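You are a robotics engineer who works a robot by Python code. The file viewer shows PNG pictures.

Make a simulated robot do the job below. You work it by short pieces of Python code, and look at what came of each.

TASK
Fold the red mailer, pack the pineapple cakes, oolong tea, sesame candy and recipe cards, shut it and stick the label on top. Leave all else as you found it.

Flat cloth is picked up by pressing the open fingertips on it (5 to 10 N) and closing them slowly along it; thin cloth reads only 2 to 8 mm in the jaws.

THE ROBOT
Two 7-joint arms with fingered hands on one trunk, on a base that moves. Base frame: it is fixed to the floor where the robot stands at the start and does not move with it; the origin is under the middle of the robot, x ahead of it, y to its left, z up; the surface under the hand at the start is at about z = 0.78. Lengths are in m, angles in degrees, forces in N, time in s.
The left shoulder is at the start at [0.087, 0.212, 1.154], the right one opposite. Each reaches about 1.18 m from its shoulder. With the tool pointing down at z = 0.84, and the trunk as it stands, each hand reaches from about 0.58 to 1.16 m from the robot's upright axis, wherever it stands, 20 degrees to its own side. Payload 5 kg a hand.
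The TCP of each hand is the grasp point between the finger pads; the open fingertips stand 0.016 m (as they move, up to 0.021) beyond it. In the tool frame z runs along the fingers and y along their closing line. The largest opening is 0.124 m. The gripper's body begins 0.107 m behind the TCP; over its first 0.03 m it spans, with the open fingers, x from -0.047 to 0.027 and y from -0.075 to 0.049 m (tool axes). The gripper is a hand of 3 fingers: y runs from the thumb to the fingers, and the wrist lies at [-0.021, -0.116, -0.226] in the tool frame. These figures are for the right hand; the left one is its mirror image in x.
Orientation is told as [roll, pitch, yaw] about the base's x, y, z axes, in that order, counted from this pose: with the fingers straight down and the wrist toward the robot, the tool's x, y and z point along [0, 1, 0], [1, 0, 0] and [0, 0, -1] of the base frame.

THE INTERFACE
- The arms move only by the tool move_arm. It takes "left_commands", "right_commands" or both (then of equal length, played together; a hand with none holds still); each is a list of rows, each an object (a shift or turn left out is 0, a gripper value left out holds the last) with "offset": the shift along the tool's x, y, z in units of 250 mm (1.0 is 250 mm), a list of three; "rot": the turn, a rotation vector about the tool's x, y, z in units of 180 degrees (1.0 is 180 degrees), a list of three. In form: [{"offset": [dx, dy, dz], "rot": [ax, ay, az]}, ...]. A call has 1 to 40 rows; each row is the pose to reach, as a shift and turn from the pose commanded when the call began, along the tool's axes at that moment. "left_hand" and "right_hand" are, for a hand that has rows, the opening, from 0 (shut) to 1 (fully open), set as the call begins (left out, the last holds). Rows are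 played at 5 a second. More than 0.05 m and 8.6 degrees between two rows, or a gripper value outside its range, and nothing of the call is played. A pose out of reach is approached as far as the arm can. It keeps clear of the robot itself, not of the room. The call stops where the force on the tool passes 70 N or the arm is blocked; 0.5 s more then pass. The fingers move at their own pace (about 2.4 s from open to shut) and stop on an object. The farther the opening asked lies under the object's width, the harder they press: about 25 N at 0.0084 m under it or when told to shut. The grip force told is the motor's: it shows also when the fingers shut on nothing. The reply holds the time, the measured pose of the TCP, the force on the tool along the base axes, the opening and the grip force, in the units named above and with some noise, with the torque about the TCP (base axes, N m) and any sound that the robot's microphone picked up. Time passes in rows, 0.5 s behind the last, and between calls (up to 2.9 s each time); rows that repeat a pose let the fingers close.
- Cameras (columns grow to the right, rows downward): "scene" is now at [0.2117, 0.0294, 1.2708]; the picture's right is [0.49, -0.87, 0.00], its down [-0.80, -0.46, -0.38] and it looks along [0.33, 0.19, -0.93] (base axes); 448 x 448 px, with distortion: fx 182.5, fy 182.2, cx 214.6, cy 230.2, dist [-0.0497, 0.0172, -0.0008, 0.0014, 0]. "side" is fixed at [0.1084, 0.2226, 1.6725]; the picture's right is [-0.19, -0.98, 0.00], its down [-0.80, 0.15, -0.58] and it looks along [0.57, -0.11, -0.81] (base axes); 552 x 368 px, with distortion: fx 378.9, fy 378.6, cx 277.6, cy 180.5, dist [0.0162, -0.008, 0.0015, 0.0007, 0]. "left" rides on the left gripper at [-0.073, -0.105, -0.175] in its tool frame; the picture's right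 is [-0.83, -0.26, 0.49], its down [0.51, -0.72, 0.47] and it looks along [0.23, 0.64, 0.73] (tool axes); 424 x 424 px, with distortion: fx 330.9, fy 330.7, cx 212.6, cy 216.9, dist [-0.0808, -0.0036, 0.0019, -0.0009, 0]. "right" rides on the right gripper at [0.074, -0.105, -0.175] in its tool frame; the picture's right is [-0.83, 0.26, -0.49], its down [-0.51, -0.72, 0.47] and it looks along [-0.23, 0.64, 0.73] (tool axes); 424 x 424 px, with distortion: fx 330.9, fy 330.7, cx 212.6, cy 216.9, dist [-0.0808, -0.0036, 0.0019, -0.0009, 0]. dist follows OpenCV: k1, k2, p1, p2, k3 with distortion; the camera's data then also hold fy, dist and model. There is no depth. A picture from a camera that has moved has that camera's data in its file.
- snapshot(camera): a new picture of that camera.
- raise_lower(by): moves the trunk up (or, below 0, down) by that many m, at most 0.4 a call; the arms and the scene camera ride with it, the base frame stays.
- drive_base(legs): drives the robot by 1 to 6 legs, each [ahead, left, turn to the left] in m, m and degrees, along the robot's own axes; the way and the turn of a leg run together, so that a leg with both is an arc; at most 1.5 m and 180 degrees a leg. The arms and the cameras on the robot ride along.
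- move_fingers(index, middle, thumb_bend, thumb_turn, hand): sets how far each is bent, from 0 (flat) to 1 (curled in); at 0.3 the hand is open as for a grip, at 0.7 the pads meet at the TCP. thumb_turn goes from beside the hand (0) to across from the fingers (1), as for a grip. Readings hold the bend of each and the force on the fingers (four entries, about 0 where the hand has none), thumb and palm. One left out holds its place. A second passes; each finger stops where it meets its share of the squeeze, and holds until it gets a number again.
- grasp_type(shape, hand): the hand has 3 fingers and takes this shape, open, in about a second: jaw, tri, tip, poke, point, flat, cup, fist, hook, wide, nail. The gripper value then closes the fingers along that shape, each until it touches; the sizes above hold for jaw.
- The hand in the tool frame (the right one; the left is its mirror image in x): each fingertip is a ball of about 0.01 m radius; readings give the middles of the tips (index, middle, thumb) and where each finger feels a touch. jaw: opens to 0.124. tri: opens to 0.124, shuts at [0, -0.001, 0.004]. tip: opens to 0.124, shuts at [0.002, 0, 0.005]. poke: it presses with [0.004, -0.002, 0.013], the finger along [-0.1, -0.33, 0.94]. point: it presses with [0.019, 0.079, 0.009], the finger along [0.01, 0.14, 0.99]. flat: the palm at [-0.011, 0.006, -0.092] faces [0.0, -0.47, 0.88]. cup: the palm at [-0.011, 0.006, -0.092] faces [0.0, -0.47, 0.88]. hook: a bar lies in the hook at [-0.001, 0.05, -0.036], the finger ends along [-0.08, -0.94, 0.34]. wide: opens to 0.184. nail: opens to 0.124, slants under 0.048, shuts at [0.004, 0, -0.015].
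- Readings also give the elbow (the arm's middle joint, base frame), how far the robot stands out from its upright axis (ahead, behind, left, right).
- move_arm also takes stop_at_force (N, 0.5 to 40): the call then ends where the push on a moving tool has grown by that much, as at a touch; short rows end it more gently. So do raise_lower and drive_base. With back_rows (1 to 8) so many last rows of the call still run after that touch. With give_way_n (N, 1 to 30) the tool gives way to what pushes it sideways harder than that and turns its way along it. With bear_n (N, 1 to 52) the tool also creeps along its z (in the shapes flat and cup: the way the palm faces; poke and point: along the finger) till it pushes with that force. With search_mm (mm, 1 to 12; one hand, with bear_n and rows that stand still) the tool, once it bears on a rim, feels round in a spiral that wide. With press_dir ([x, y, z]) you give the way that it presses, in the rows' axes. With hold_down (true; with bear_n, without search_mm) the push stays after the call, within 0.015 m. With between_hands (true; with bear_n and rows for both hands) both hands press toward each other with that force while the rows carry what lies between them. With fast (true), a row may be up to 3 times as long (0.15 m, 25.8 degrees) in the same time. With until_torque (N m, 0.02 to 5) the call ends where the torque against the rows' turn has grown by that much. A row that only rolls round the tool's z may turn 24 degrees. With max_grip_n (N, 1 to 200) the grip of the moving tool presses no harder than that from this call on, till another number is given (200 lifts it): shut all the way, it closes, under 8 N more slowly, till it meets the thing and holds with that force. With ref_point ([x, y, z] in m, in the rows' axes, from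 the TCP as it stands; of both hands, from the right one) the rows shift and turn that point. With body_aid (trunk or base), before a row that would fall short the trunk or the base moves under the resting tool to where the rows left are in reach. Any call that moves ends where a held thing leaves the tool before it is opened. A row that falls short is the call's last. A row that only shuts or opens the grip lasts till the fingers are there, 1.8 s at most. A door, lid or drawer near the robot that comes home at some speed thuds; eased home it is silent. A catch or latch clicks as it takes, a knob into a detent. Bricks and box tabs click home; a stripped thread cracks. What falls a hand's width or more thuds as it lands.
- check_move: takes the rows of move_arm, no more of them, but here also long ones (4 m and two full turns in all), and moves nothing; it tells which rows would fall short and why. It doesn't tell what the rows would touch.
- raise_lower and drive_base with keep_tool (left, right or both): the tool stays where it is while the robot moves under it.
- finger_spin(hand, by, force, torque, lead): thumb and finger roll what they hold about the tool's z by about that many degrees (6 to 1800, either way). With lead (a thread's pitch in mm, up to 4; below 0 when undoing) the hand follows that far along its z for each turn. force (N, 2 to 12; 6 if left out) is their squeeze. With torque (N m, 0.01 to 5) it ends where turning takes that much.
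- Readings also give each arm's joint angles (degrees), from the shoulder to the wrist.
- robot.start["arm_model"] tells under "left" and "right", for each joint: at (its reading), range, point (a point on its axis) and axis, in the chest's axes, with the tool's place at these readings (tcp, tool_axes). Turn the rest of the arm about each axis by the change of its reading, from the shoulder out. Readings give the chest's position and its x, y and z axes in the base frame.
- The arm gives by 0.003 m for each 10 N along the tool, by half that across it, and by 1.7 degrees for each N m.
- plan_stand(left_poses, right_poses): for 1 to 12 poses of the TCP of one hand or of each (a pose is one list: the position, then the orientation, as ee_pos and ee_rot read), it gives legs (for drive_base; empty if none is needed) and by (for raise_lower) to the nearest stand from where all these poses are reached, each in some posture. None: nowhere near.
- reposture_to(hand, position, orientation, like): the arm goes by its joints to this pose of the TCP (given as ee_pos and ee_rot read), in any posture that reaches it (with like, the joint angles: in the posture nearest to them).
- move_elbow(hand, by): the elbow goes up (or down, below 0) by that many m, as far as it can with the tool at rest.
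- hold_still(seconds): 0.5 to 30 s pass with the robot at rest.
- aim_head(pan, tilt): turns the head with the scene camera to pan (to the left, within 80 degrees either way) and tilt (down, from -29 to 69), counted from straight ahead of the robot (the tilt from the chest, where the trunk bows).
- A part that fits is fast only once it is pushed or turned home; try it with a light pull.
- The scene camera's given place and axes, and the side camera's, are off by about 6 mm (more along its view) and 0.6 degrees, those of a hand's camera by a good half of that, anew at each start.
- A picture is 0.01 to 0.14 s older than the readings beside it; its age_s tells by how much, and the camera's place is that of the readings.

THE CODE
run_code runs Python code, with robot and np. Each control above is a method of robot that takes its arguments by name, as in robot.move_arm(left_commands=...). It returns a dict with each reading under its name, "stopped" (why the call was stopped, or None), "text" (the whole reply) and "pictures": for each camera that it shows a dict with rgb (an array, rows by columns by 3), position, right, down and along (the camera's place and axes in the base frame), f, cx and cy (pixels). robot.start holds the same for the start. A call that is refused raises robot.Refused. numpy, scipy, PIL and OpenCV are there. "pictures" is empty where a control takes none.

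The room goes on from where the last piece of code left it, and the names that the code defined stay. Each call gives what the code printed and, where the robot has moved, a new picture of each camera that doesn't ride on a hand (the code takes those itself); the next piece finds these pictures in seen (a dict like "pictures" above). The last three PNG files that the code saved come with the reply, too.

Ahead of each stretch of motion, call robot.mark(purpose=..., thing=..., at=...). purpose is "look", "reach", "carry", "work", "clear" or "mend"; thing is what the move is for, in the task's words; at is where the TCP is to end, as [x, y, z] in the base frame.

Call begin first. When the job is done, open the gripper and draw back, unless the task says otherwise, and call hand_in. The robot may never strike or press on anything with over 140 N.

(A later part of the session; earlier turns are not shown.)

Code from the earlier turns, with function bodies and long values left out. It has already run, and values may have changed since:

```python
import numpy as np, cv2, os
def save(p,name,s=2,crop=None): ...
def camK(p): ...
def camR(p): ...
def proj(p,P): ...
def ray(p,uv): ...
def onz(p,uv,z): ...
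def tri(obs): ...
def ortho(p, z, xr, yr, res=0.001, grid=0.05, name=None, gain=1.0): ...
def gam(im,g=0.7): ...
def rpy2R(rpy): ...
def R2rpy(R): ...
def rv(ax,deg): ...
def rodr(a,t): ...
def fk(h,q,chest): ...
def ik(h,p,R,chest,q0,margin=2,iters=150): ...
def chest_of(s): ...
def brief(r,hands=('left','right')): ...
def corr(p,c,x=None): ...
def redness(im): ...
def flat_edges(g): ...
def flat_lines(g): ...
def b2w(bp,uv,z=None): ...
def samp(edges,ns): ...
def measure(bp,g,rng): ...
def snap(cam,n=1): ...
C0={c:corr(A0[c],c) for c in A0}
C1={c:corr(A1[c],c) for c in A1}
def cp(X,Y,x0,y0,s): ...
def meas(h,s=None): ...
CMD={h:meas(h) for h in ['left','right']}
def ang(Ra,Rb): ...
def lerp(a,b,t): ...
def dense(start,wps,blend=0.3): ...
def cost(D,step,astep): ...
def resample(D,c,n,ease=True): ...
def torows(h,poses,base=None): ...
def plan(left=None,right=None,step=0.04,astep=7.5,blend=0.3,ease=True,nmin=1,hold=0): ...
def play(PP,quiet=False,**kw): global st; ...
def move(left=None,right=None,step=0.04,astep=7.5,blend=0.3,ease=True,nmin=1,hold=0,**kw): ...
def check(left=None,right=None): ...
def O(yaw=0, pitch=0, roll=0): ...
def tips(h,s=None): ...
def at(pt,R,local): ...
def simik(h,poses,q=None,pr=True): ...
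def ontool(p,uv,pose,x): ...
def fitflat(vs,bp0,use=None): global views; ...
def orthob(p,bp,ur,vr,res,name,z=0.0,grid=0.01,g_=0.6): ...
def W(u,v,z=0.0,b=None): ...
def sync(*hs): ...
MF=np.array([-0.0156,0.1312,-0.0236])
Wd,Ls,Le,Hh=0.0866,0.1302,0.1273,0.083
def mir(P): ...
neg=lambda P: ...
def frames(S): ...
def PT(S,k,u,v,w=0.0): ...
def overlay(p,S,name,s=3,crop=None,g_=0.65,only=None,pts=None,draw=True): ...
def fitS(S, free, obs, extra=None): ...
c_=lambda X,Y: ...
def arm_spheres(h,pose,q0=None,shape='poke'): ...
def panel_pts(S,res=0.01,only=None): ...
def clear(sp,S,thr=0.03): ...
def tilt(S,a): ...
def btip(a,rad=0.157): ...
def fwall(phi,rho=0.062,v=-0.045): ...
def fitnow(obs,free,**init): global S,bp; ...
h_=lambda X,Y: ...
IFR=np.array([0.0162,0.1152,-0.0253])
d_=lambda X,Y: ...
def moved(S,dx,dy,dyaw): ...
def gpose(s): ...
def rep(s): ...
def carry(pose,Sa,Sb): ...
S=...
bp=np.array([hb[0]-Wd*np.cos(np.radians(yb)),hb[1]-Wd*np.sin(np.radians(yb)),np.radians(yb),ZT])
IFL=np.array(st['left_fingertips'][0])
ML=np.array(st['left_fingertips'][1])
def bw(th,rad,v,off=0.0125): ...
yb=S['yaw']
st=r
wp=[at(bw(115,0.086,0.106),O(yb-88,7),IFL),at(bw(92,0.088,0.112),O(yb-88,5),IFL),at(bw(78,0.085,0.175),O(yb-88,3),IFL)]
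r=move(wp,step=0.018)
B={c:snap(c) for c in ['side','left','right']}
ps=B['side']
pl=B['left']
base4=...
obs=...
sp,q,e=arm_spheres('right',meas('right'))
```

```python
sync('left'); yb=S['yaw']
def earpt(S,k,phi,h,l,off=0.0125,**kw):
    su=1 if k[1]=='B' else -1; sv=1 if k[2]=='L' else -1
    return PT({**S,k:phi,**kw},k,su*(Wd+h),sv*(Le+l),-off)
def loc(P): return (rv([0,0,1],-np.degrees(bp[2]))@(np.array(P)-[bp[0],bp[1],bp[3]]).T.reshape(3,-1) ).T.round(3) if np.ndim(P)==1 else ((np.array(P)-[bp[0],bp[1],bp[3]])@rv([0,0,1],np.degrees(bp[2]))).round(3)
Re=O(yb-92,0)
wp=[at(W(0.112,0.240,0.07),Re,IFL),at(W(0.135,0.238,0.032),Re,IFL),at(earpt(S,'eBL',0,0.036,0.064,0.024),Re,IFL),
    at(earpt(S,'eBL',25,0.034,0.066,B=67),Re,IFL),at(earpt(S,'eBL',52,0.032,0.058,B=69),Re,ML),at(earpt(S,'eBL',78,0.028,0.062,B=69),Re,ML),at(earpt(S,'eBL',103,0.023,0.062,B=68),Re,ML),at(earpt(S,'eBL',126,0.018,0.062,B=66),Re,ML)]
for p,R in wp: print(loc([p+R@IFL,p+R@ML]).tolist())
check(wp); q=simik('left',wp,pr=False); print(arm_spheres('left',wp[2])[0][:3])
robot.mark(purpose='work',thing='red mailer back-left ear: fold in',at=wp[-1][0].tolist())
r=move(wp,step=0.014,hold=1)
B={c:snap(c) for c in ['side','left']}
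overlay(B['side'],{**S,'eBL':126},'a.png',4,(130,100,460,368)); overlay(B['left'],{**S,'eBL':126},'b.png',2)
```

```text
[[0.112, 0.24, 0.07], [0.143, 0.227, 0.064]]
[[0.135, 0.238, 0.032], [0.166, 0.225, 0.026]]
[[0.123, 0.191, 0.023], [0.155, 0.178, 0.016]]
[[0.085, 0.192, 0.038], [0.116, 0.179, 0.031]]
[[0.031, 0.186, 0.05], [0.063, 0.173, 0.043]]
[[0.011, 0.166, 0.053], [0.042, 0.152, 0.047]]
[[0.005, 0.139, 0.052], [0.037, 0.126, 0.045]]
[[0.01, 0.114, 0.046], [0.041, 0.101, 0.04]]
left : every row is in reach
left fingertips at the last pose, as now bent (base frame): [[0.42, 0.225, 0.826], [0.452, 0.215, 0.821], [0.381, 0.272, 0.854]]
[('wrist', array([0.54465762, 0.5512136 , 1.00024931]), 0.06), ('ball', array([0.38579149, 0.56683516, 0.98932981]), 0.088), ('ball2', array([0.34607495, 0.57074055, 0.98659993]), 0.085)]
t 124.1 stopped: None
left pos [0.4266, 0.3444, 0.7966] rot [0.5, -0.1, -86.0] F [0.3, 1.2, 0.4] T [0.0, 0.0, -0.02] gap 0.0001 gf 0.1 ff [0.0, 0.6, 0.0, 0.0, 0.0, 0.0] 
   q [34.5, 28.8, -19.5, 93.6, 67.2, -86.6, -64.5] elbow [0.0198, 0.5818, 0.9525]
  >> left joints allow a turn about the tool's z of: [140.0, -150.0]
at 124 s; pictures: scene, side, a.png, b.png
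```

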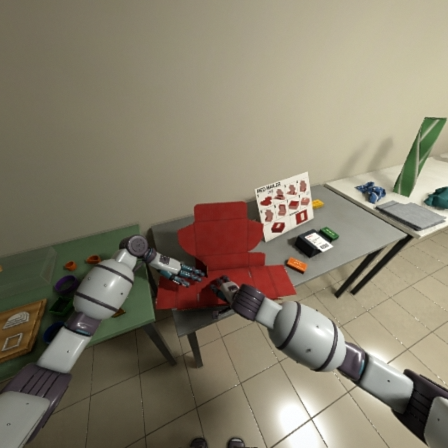

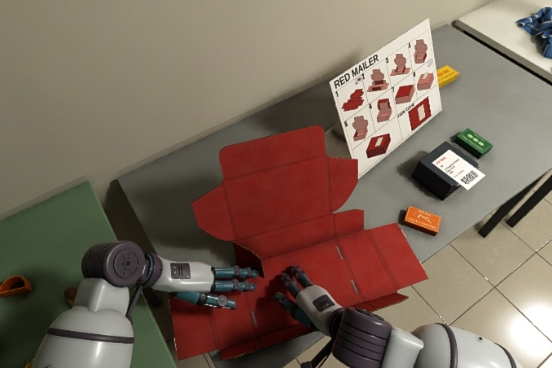

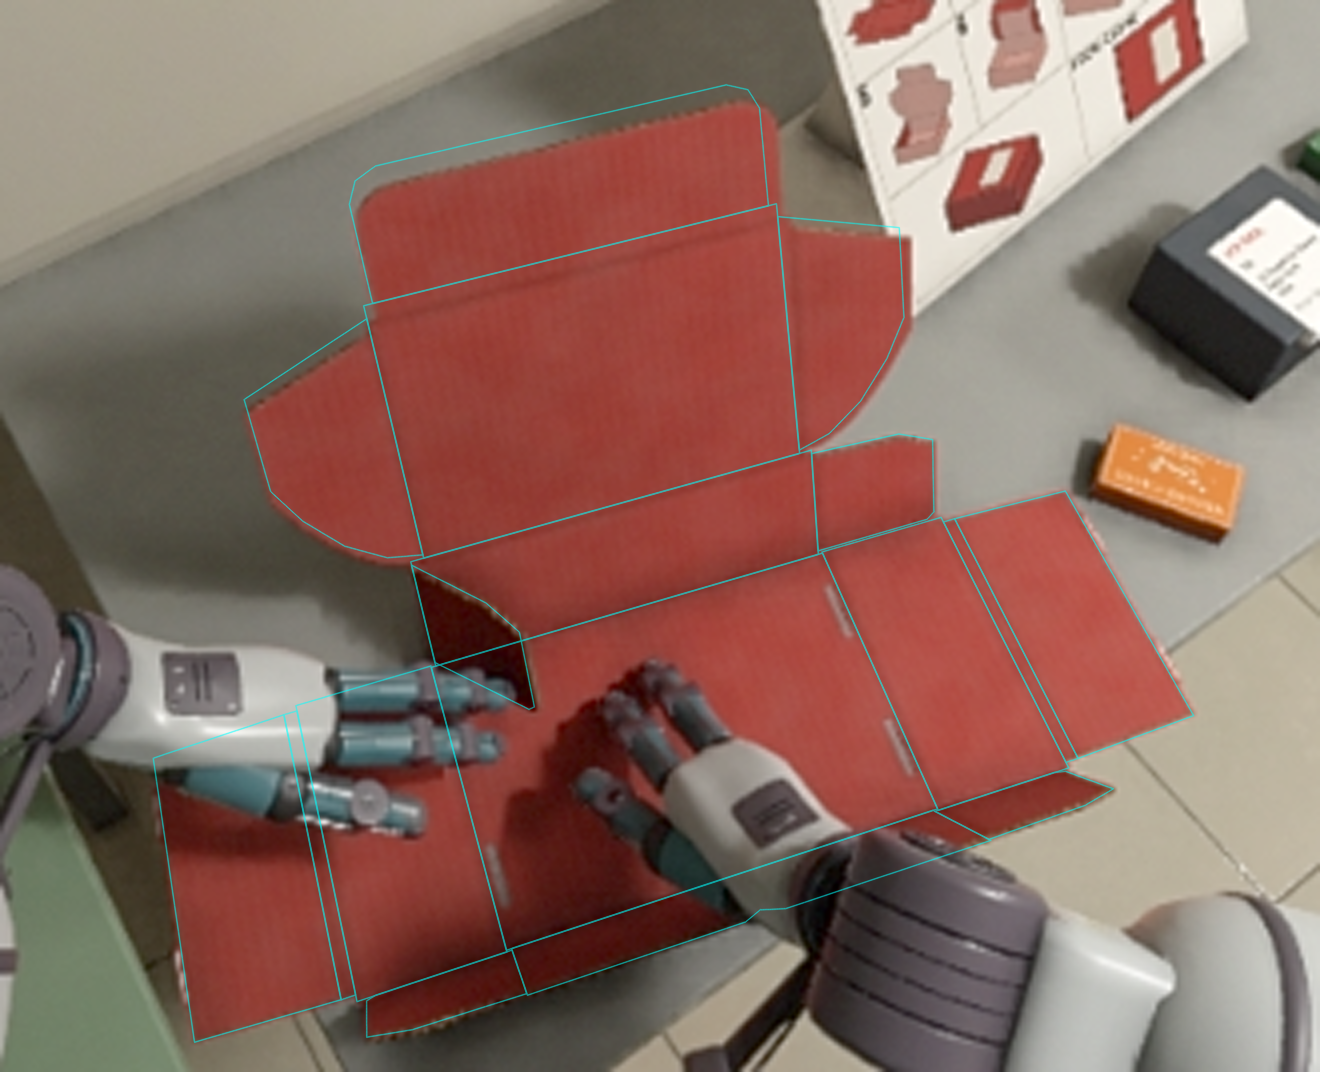

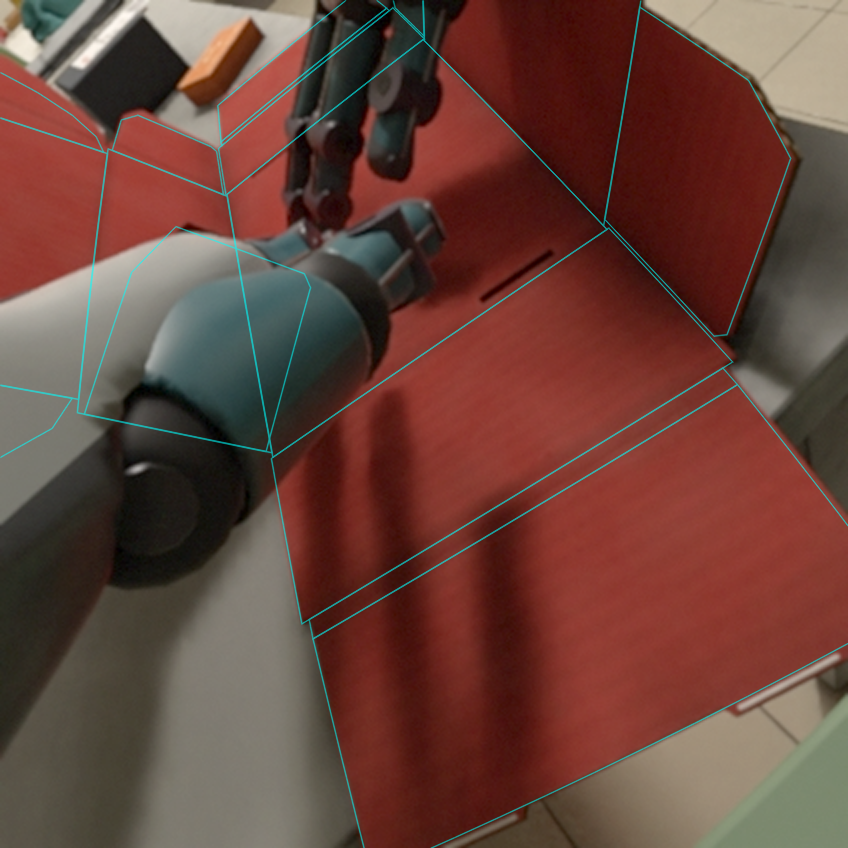

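```python
S.update(B=68,eBL=66); sync('right')
def cat(*PPs): return {h:sum([P[h] for P in PPs],[]) for h in PPs[0]}
def timed(h,keys,start=None,smooth=2):
    # keys: list of (row index, pose); piecewise-linear in time, corners rounded
    P=[(0,CMD[h] if start is None else start)]+[(k,(np.array(p[0],float),p[1])) for k,p in keys]; out=[P[0][1]]
    for (k0,a),(k1,b) in zip(P[:-1],P[1:]): out+=[lerp(a,b,(i+1)/(k1-k0)) for i in range(k1-k0)]
    for _ in range(smooth):
        o=out+[out[-1]]; out=[o[0]]+[lerp(lerp(o[i-1],o[i+1],0.5),o[i],0.5) for i in range(1,len(out)-1)]+[out[-1]]
    mx=max(np.linalg.norm(a[0]-b[0]) for a,b in zip(out[:-1],out[1:])); ma=max(ang(a[1],b[1]) for a,b in zip(out[:-1],out[1:]))
    assert mx<0.05 and ma<8.6,(h,mx,ma)
    return out[1:]
RLh=O(yb-90,-4); RRe=O(yb+92,0); MFn=np.array(st['right_fingertips'][1])
Lk=[(4,at(W(0.042,0.168,0.052),Re,ML)),(8,at(W(0.02,0.175,0.125),RLh,ML)),(11,at(W(0.008,0.13,0.115),RLh,ML)),(17,at(W(0.006,0.005,0.04),RLh,ML)),(21,at(W(0.006,0.0,0.008),RLh,ML))]
Rk=[(4,at(W(0.035,-0.01,0.115),O(yb+12,-4),MF)),(10,at(W(0.05,-0.16,0.13),O(yb+52,0),MF)),(16,at(W(0.135,-0.235,0.095),RRe,MF)),(21,at(W(0.136,-0.236,0.032),RRe,IFR))]
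PP={'left':timed('left',Lk),'right':timed('right',Rk)}
check(PP['left'][3::4],PP['right'][3::4])
robot.mark(purpose='reach',thing='red mailer base and back-right ear',at=PP['right'][-1][0].tolist())
r=play(PP)
def press(h,n,rows=4):
    return play({h:[CMD[h]]*rows},bear_n=n,hold_down=True,press_dir=(CMD[h][1].T@[0,0,-1.0]).tolist())
r=press('left',14,5); print(loc(tips('left')),loc(tips('right')),r['right_fingertips'])
B={c:snap(c) for c in ['side','left','right']}
overlay(B['side'],S,'a.png',4,(130,100,460,368)); overlay(B['left'],S,'b.png',2); overlay(B['right'],S,'c.png',2)
```

```text
left : every row is in reach
left fingertips at the last pose, as now bent (base frame): [[0.395, 0.12, 0.803], [0.427, 0.112, 0.797], [0.355, 0.164, 0.835]]
right : every row is in reach
right fingertips at the last pose, as now bent (base frame): [[0.577, -0.111, 0.808], [0.605, -0.095, 0.799], [0.551, -0.165, 0.838]]
!! off target right [-0.0075 -0.0048 -0.0177] 3.7
t 128.9 stopped: None
left pos [0.4, 0.2413, 0.7725] rot [0.4, 3.3, -83.8] F [0.3, 0.8, 2.6] T [-0.4, -0.08, 0.05] gap 0.0001 gf 0.1 ff [0.0, 3.1, 0.0, 0.0, 0.1, 0.0] 
   q [33.5, 23.5, -27.4, 98.2, 56.8, -83.2, -53.7] elbow [0.0182, 0.5379, 0.9311]
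right pos [0.6082, -0.2253, 0.7715] rot [3.7, 0.1, 98.0] F [0.0, -0.3, 0.2] T [0.04, 0.05, -0.03] gap 0.0 gf 0.0 ff [0.0, 0.0, 0.0, 0.0, 0.0, 0.0] 
   q [78.4, 21.2, -51.0, 9.7, 90.3, -89.4, -116.6] elbow [0.266, -0.2065, 1.158]
  >> right hand out of reach, approached as far as the arm can: row 21 (row 21: the arm is stretched; short by 0.009 m and 0.0 degrees)
  >> left joints allow a turn about the tool's z of: [160.0, -190.0]
  >> right joints allow a turn about the tool's z of: [240.0, 0.0]
t 130.4 stopped: None
left pos [0.4006, 0.2393, 0.7686] rot [0.7, 1.8, -84.0] F [-0.9, 0.5, 9.8] T [-1.28, -0.31, -0.05] gap 0.0001 gf 0.1 ff [0.0, 9.9, 0.0, 0.0, 0.0, 0.0] 
   q [32.8, 23.5, -26.8, 97.5, 57.8, -81.7, -55.3] elbow [0.0095, 0.5361, 0.9293]
  >> left joints allow a turn about the tool's z of: [160.0, -190.0]
[[-0.024  0.01   0.012]
 [ 0.006 -0.004  0.009]
 [-0.06   0.058  0.041]] [[ 0.13  -0.234  0.02 ]
 [ 0.16  -0.221  0.011]
 [ 0.098 -0.285  0.05 ]] [[0.0162, 0.1193, -0.0301], [-0.0152, 0.1312, -0.0233], [0.0512, 0.0694, -0.0578]]
at 130 s; pictures: scene, side, a.png, b.png, c.png
```

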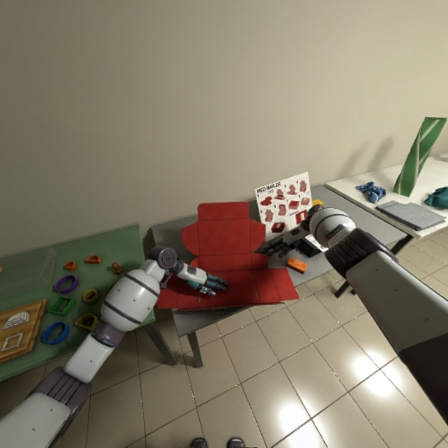

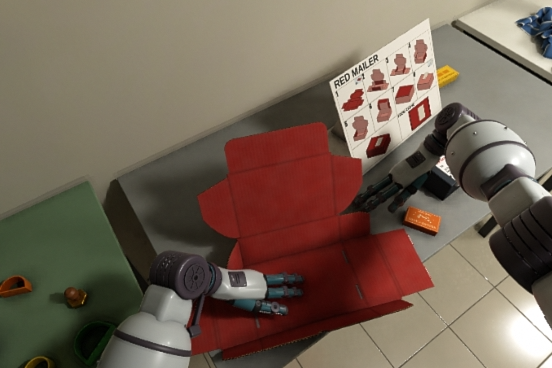

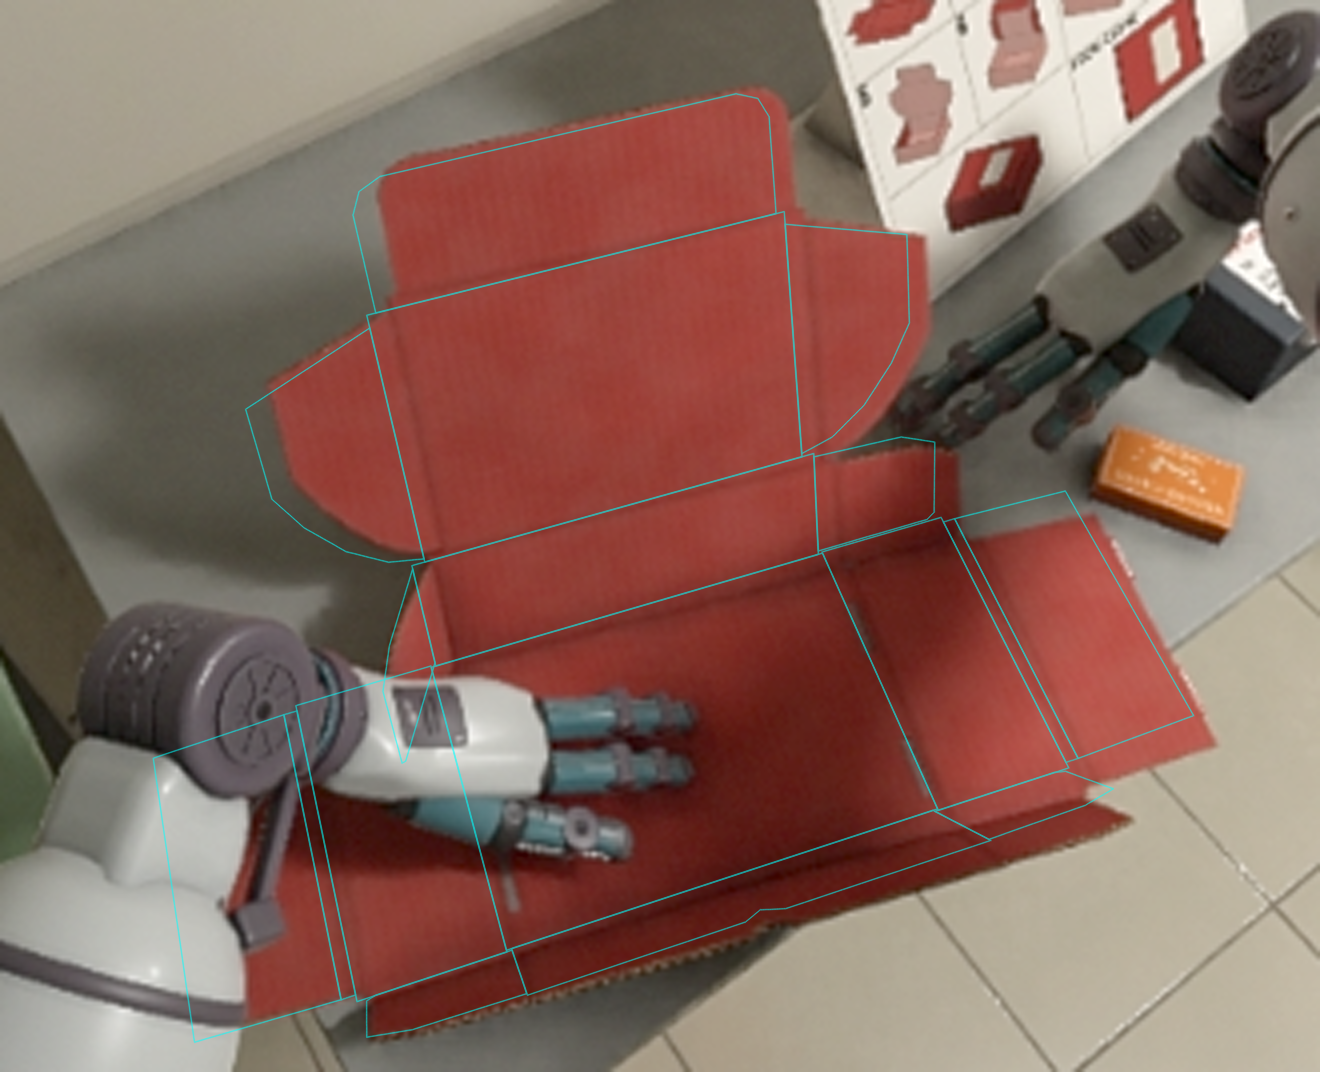

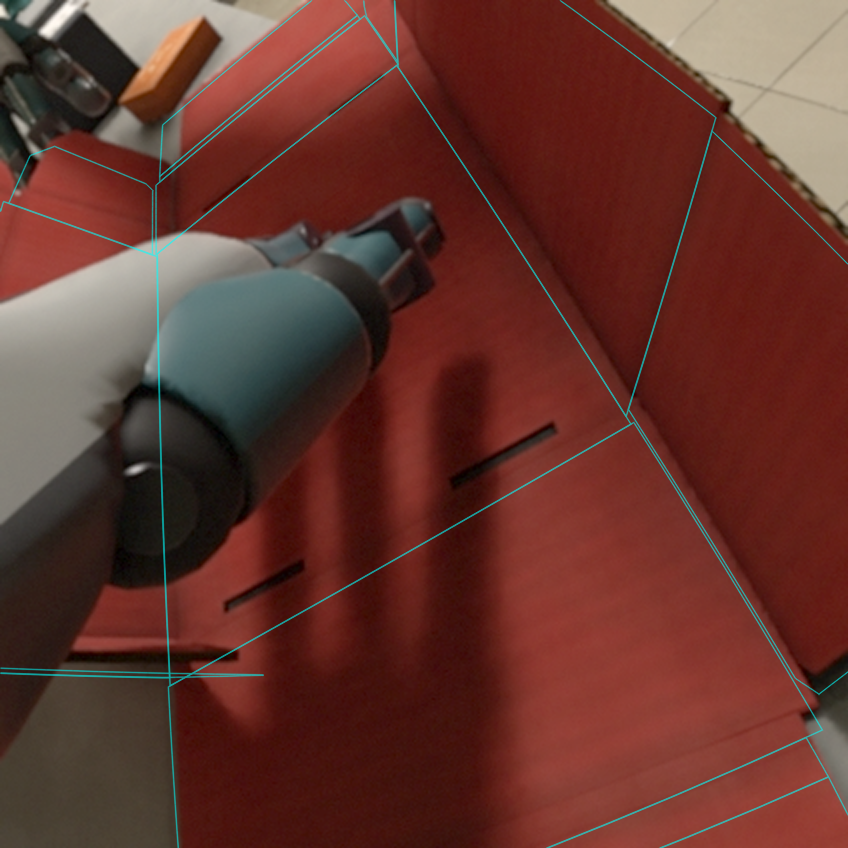

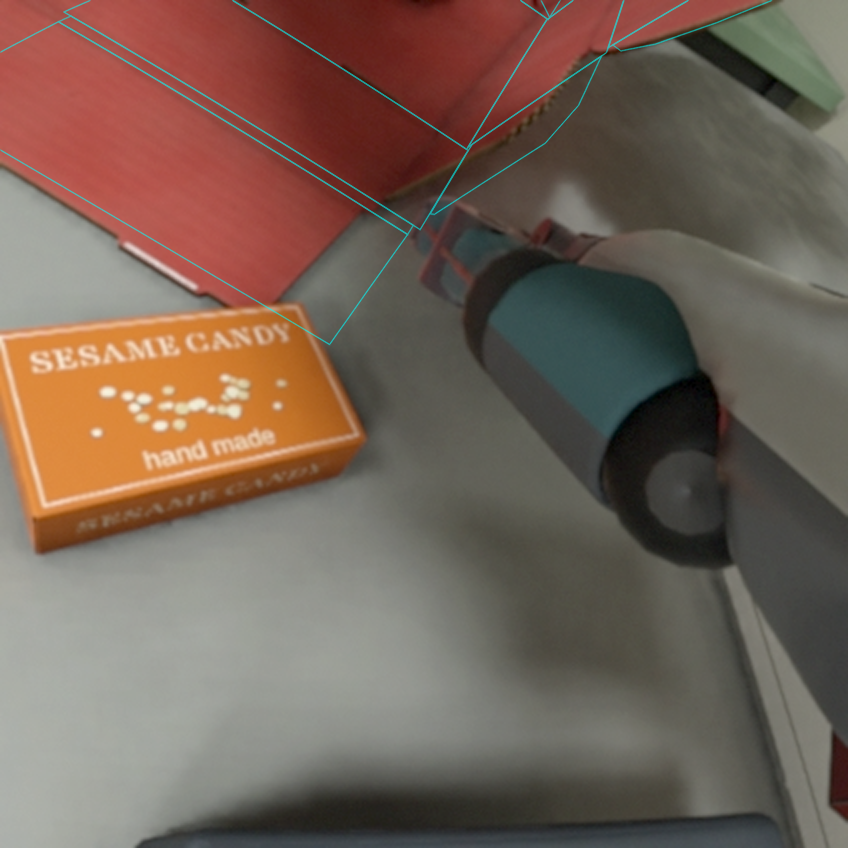

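```python
ps=B['side']; pl=B['left']; pr=B['right']; OR1=pr
obs=[(ps,d_(1096,514),'IR',(0.081,-0.3015)),(ps,d_(1217,744),'IR',(-0.081,-0.3015)),(ps,d_(509,885),'base',(-0.0465,0.1235)),(ps,d_(914,768),'base',(-0.0465,-0.1235)),
(ps,d_(924,237),'WR',(0.305,-0.1935)),(ps,d_(957,455),'eBR',(0.152,-0.209)),(ps,d_(268,387),'WL',(0.305,0.1935)),(ps,d_(803,211),'Ld',(0.339,-0.1195)),(ps,d_(387,299),'Ld',(0.339,0.1195)),(ps,d_(1134,819),'eFR',(-0.152,-0.209)),(ps,d_(365,1036),'eFL',(-0.152,0.209)),
(pl,h_(503,455),'base',(-0.0465,0.1235)),(pl,h_(264,586),'base',(0.0465,0.1235)),(pl,h_(725,102),'F',(-Wd-Hh,Le)),(pl,h_(238,655),'eBL',(0.092,0.209)),(pr,h_(160,265),'IR',(0.0465,-0.3035))]
fitnow(obs,['x','y','yaw','F','B','Ld','WL','eBL']); rep(S); yb=S['yaw']
print(loc(tips('left')),loc(tips('right')))
overlay(B['side'],S,'a.png',4,(130,100,460,368)); overlay(B['left'],S,'b.png',2); overlay(B['right'],S,'c.png',2)
```

```text
{'x': 0.4123, 'y': 0.1035, 'yaw': 3.6569, 'F': 62.0377, 'B': 61.8113, 'Ld': -2.3114, 'WL': 6.4102, 'eBL': 63.5682} res [ 0.   1.   0.4  1.9 -0.1 -0.9  0.5  0.8  0.7  0.4  0.6  0.6  0.7 -0.2
  0.1 -0.3  0.9 -0.7 -0.5  0.1  0.9 -0.3  2.   1.  -0.1  0.7 -0.  -0.5
 -0.1 -0.   0.6  2.8]
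Rfar [ 0.513 -0.196  0.782] Rnear [ 0.351 -0.203  0.782] overhang 0.065 Lnear [0.312 0.399 0.782] green gap 0.012
[[-0.014  0.015  0.012]
 [ 0.016  0.004  0.009]
 [-0.052  0.063  0.041]] [[ 0.15  -0.221  0.02 ]
 [ 0.18  -0.207  0.011]
 [ 0.121 -0.273  0.05 ]]
at 130 s; pictures: a.png, b.png, c.png
```

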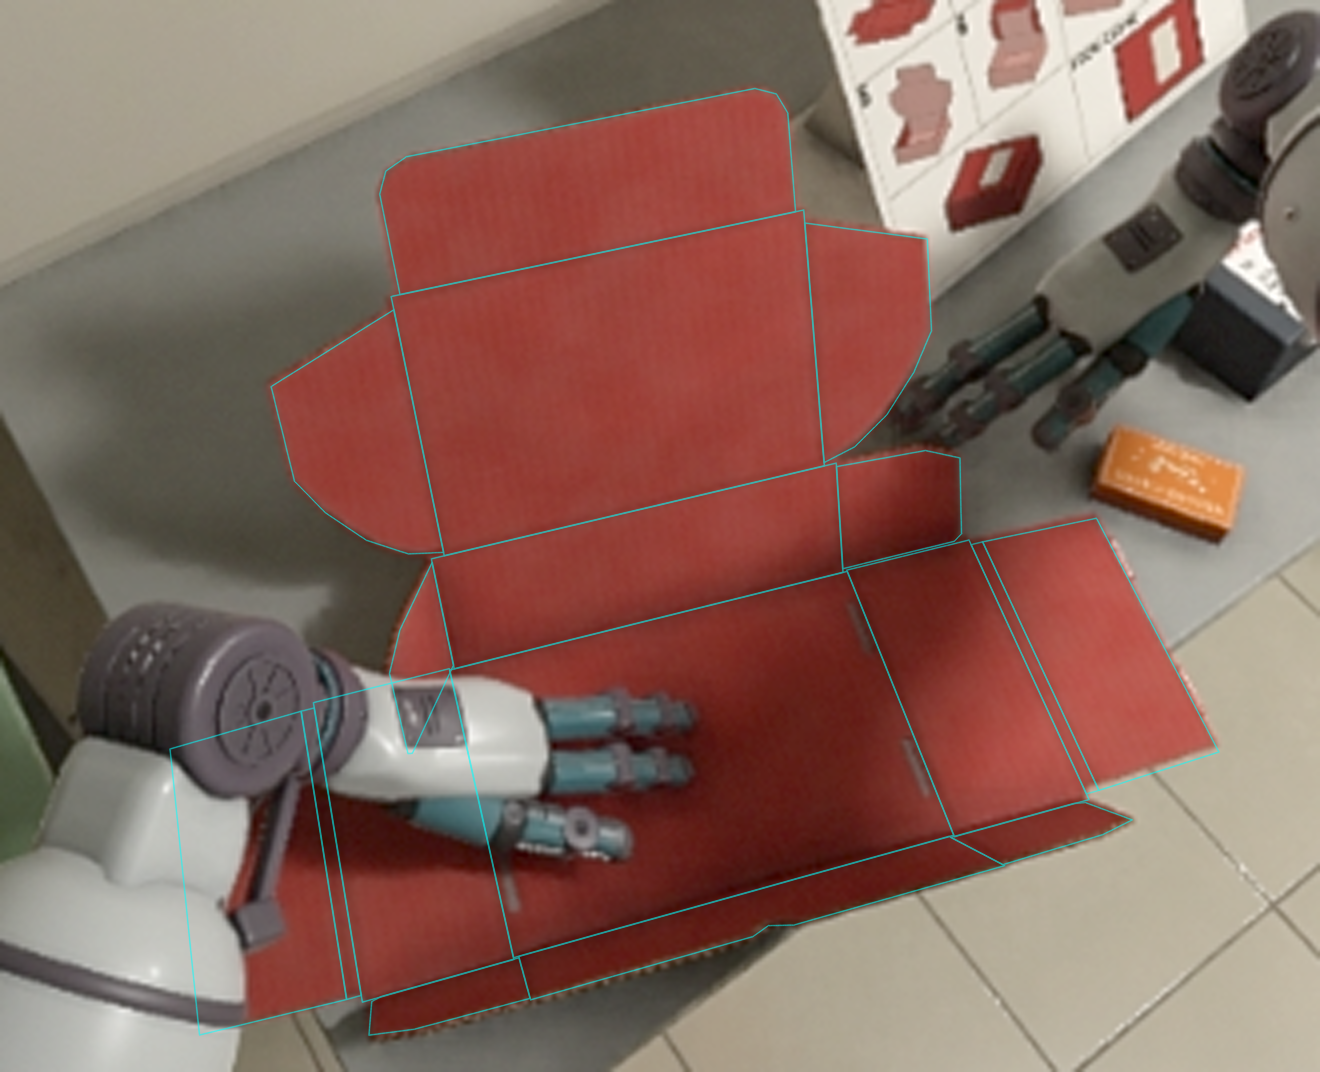

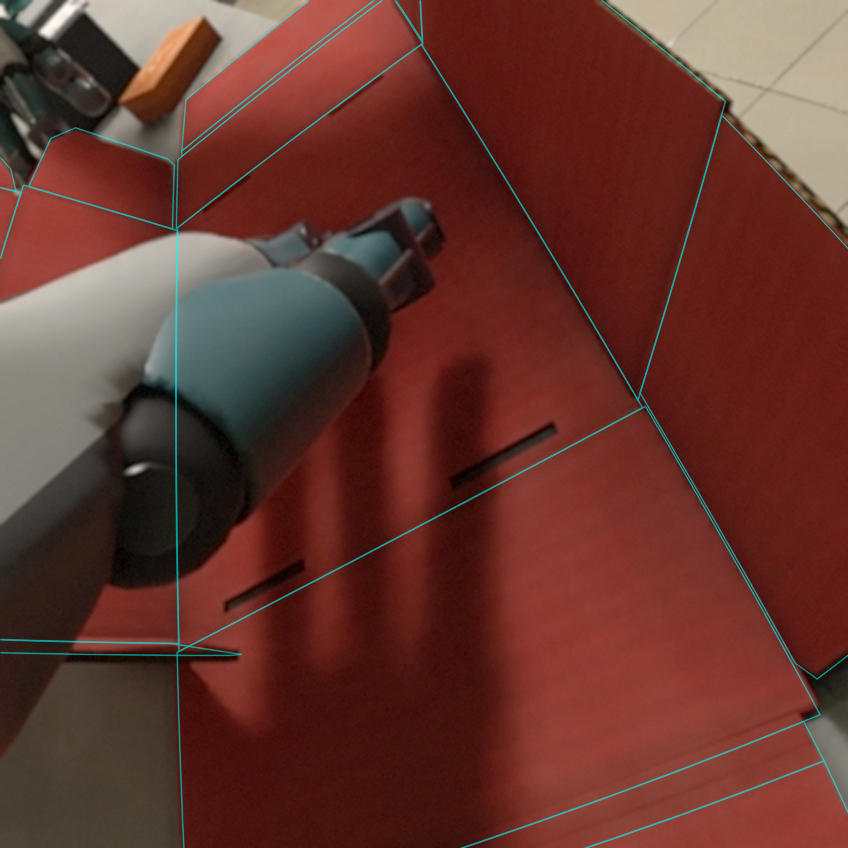

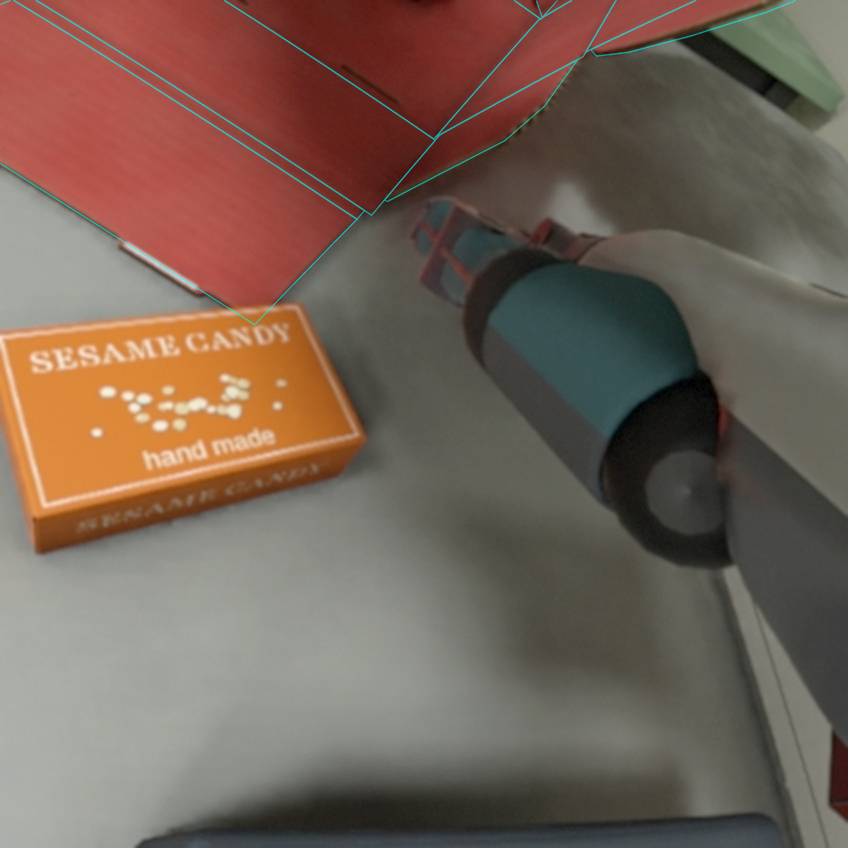

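```python
import re
def cmdoff(h):
    t=robot.check_move(**{h+'_commands':[{'offset':[0,0,0],'rot':[0,0,0]}]})['text']
    T=np.array(eval(re.search(r'\[\[.*\]\]',t).group(0))); mine=CMD[h][0]+np.array(st[h+'_fingertips'])@CMD[h][1].T
    return (T-mine).round(4)
print(cmdoff('right'))
IFR=np.array([0.0162,0.1186,-0.0300]); MF=np.array([-0.0153,0.1312,-0.0234])
RRe=O(yb+90,0)
wp=[at(earpt(S,'eBR',0,0.038,0.064,0.024),RRe,IFR),
    at(earpt(S,'eBR',25,0.036,0.066,B=64),RRe,IFR),at(earpt(S,'eBR',52,0.034,0.058,B=67),RRe,MF),at(earpt(S,'eBR',78,0.028,0.062,B=68),RRe,MF),at(earpt(S,'eBR',103,0.023,0.062,B=68),RRe,MF),at(earpt(S,'eBR',128,0.018,0.062,B=67),RRe,MF)]
check(right=wp)
if np.abs(cmdoff('right')).max()<0.004:
    robot.mark(purpose='work',thing='red mailer back-right ear: fold in',at=wp[-1][0].tolist())
    r=move(right=wp,step=0.013,hold=1)
    B={c:snap(c) for c in ['side']}
    overlay(B['side'],{**S,'eBR':128},'a.png',4,(130,100,460,368))
```

```text
[[-0.0005  0.0011 -0.0014]
 [-0.0004  0.001  -0.0005]
 [ 0.0004  0.0011 -0.0004]]
right : every row is in reach
right fingertips at the last pose, as now bent (base frame): [[0.429, -0.006, 0.827], [0.459, 0.008, 0.821], [0.398, -0.058, 0.855]]
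t 135.5 stopped: None
right pos [0.4527, -0.1227, 0.7973] rot [0.3, 0.0, 94.1] F [-1.3, -0.4, 0.4] T [0.07, 0.0, 0.01] gap 0.119 gf 0.0 ff [0.0, 0.7, 0.1, 0.0, 0.1, 0.0] 
   q [50.0, 46.9, -44.9, 84.1, 92.1, -74.6, -75.8] elbow [0.0721, -0.3899, 1.0761]
  >> right joints allow a turn about the tool's z of: [230.0, -120.0]
at 135 s; pictures: scene, side, a.png
```

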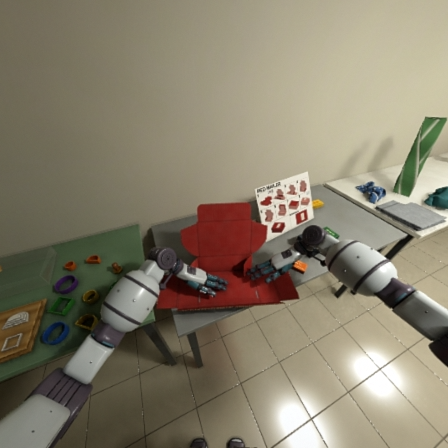

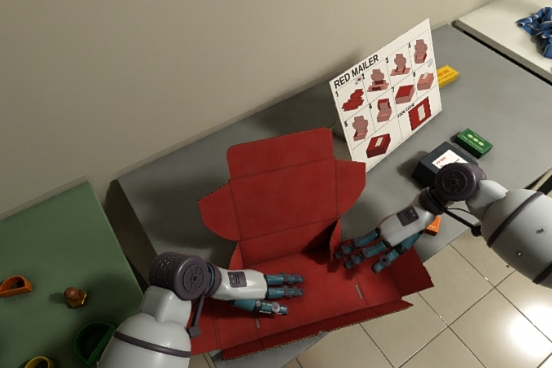

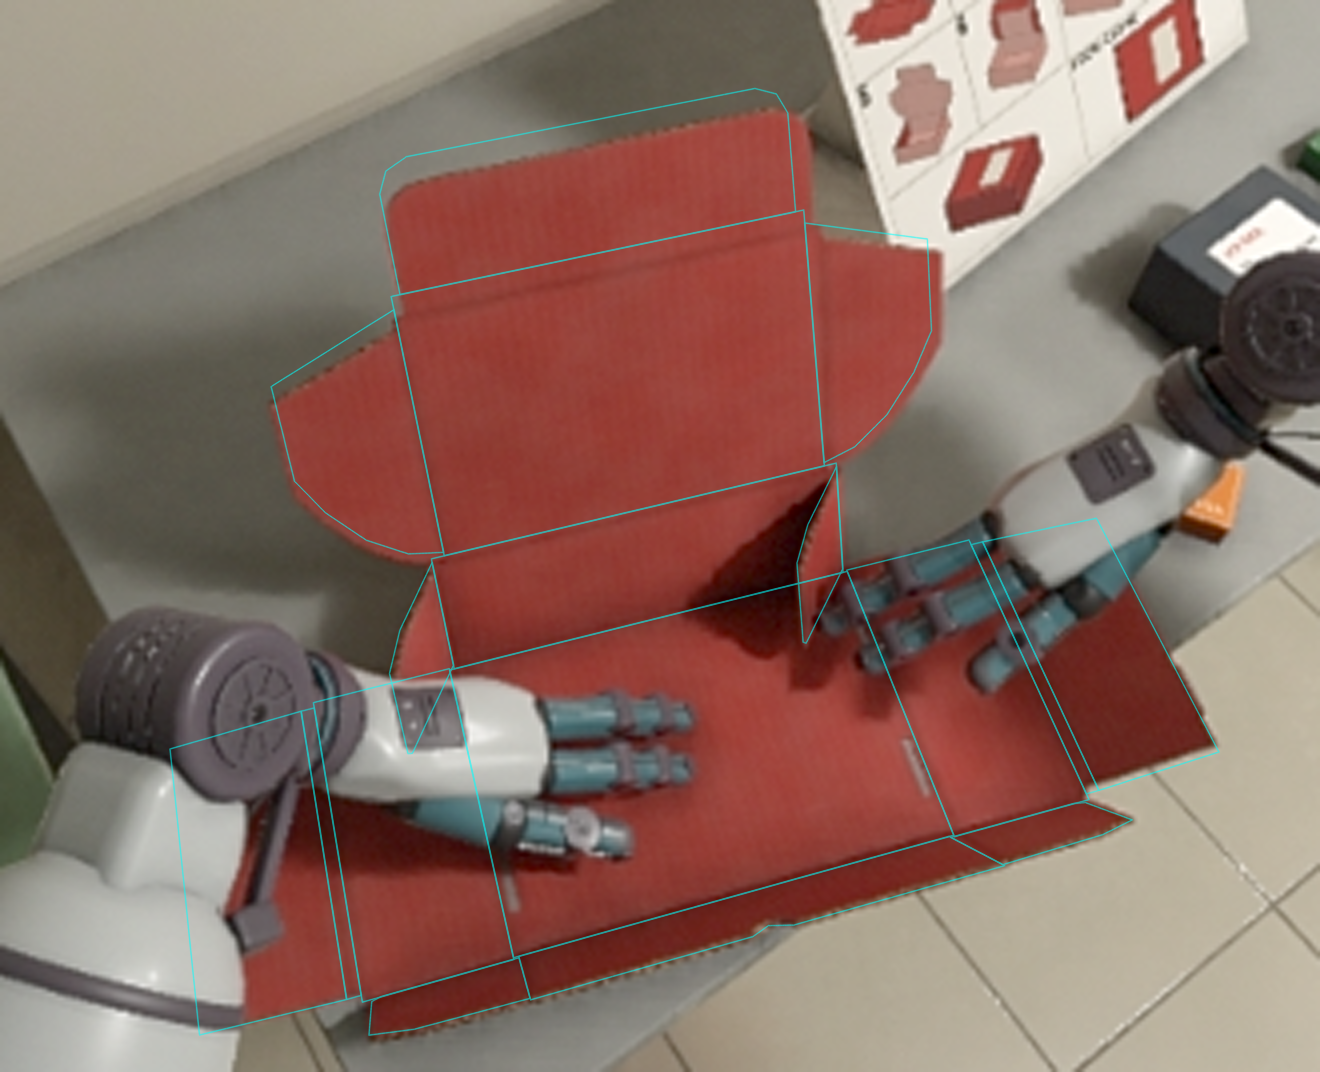

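```python
S.update(B=65,eBR=65)
wp0=[at(earpt(S,'eBR',95,0.024,0.062),RRe,MF),at(W(0.04,-0.19,0.052),RRe,MF),at(W(-0.02,-0.235,0.055),RRe,MF),at(W(-0.135,-0.24,0.05),RRe,MF),at(earpt(S,'eFR',0,0.046,0.066,0.028),RRe,MF)]
wp1=[at(earpt(S,'eFR',ph,h,l,F=F),RRe,MF) for ph,h,l,F in [(22,0.046,0.062,65),(48,0.042,0.062,69),(75,0.033,0.062,71),(102,0.024,0.062,71),(127,0.018,0.063,70)]]
for p,R in wp0+wp1: print(loc([p+R@IFR,p+R@MF]).tolist())
check(right=wp0+wp1)
robot.mark(purpose='reach',thing='red mailer front-right ear',at=wp0[-1][0].tolist())
r=move(right=wp0,step=0.025,quiet=True,blend=0.25)
robot.mark(purpose='work',thing='red mailer front-right ear: fold in',at=wp1[-1][0].tolist())
r=move(right=wp1,step=0.013,hold=1)
B={c:snap(c) for c in ['side','left']}
overlay(B['side'],{**S,'eFR':127,'F':70},'a.png',4,(130,100,460,368)); overlay(B['left'],{**S,'eFR':127,'F':70},'b.png',2)
```

```text
[[0.008, -0.147, 0.055], [0.04, -0.134, 0.048]]
[[0.008, -0.203, 0.059], [0.04, -0.19, 0.052]]
[[-0.051, -0.248, 0.062], [-0.02, -0.235, 0.055]]
[[-0.166, -0.253, 0.057], [-0.135, -0.24, 0.05]]
[[-0.164, -0.206, 0.034], [-0.133, -0.193, 0.028]]
[[-0.127, -0.202, 0.053], [-0.095, -0.189, 0.047]]
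[[-0.098, -0.191, 0.059], [-0.066, -0.178, 0.053]]
[[-0.075, -0.168, 0.056], [-0.044, -0.155, 0.05]]
[[-0.066, -0.139, 0.05], [-0.035, -0.127, 0.043]]
[[-0.07, -0.112, 0.043], [-0.038, -0.099, 0.037]]
right : every row is in reach
right fingertips at the last pose, as now bent (base frame): [[0.349, -0.012, 0.825], [0.379, 0.002, 0.819], [0.318, -0.064, 0.854]]
t 142.0 stopped: None
right pos [0.3739, -0.1299, 0.7967] rot [0.3, 0.0, 93.8] F [1.9, -1.7, 0.3] T [0.05, 0.05, -0.05] gap 0.0 gf 0.1 ff [1.2, 0.0, 0.1, 0.1, 0.0, 0.1] 
   q [42.0, 54.5, -43.7, 96.5, 92.9, -69.5, -72.3] elbow [0.0118, -0.4358, 1.0894]
  >> right joints allow a turn about the tool's z of: [220.0, -130.0]
at 142 s; pictures: scene, side, a.png, b.png
```

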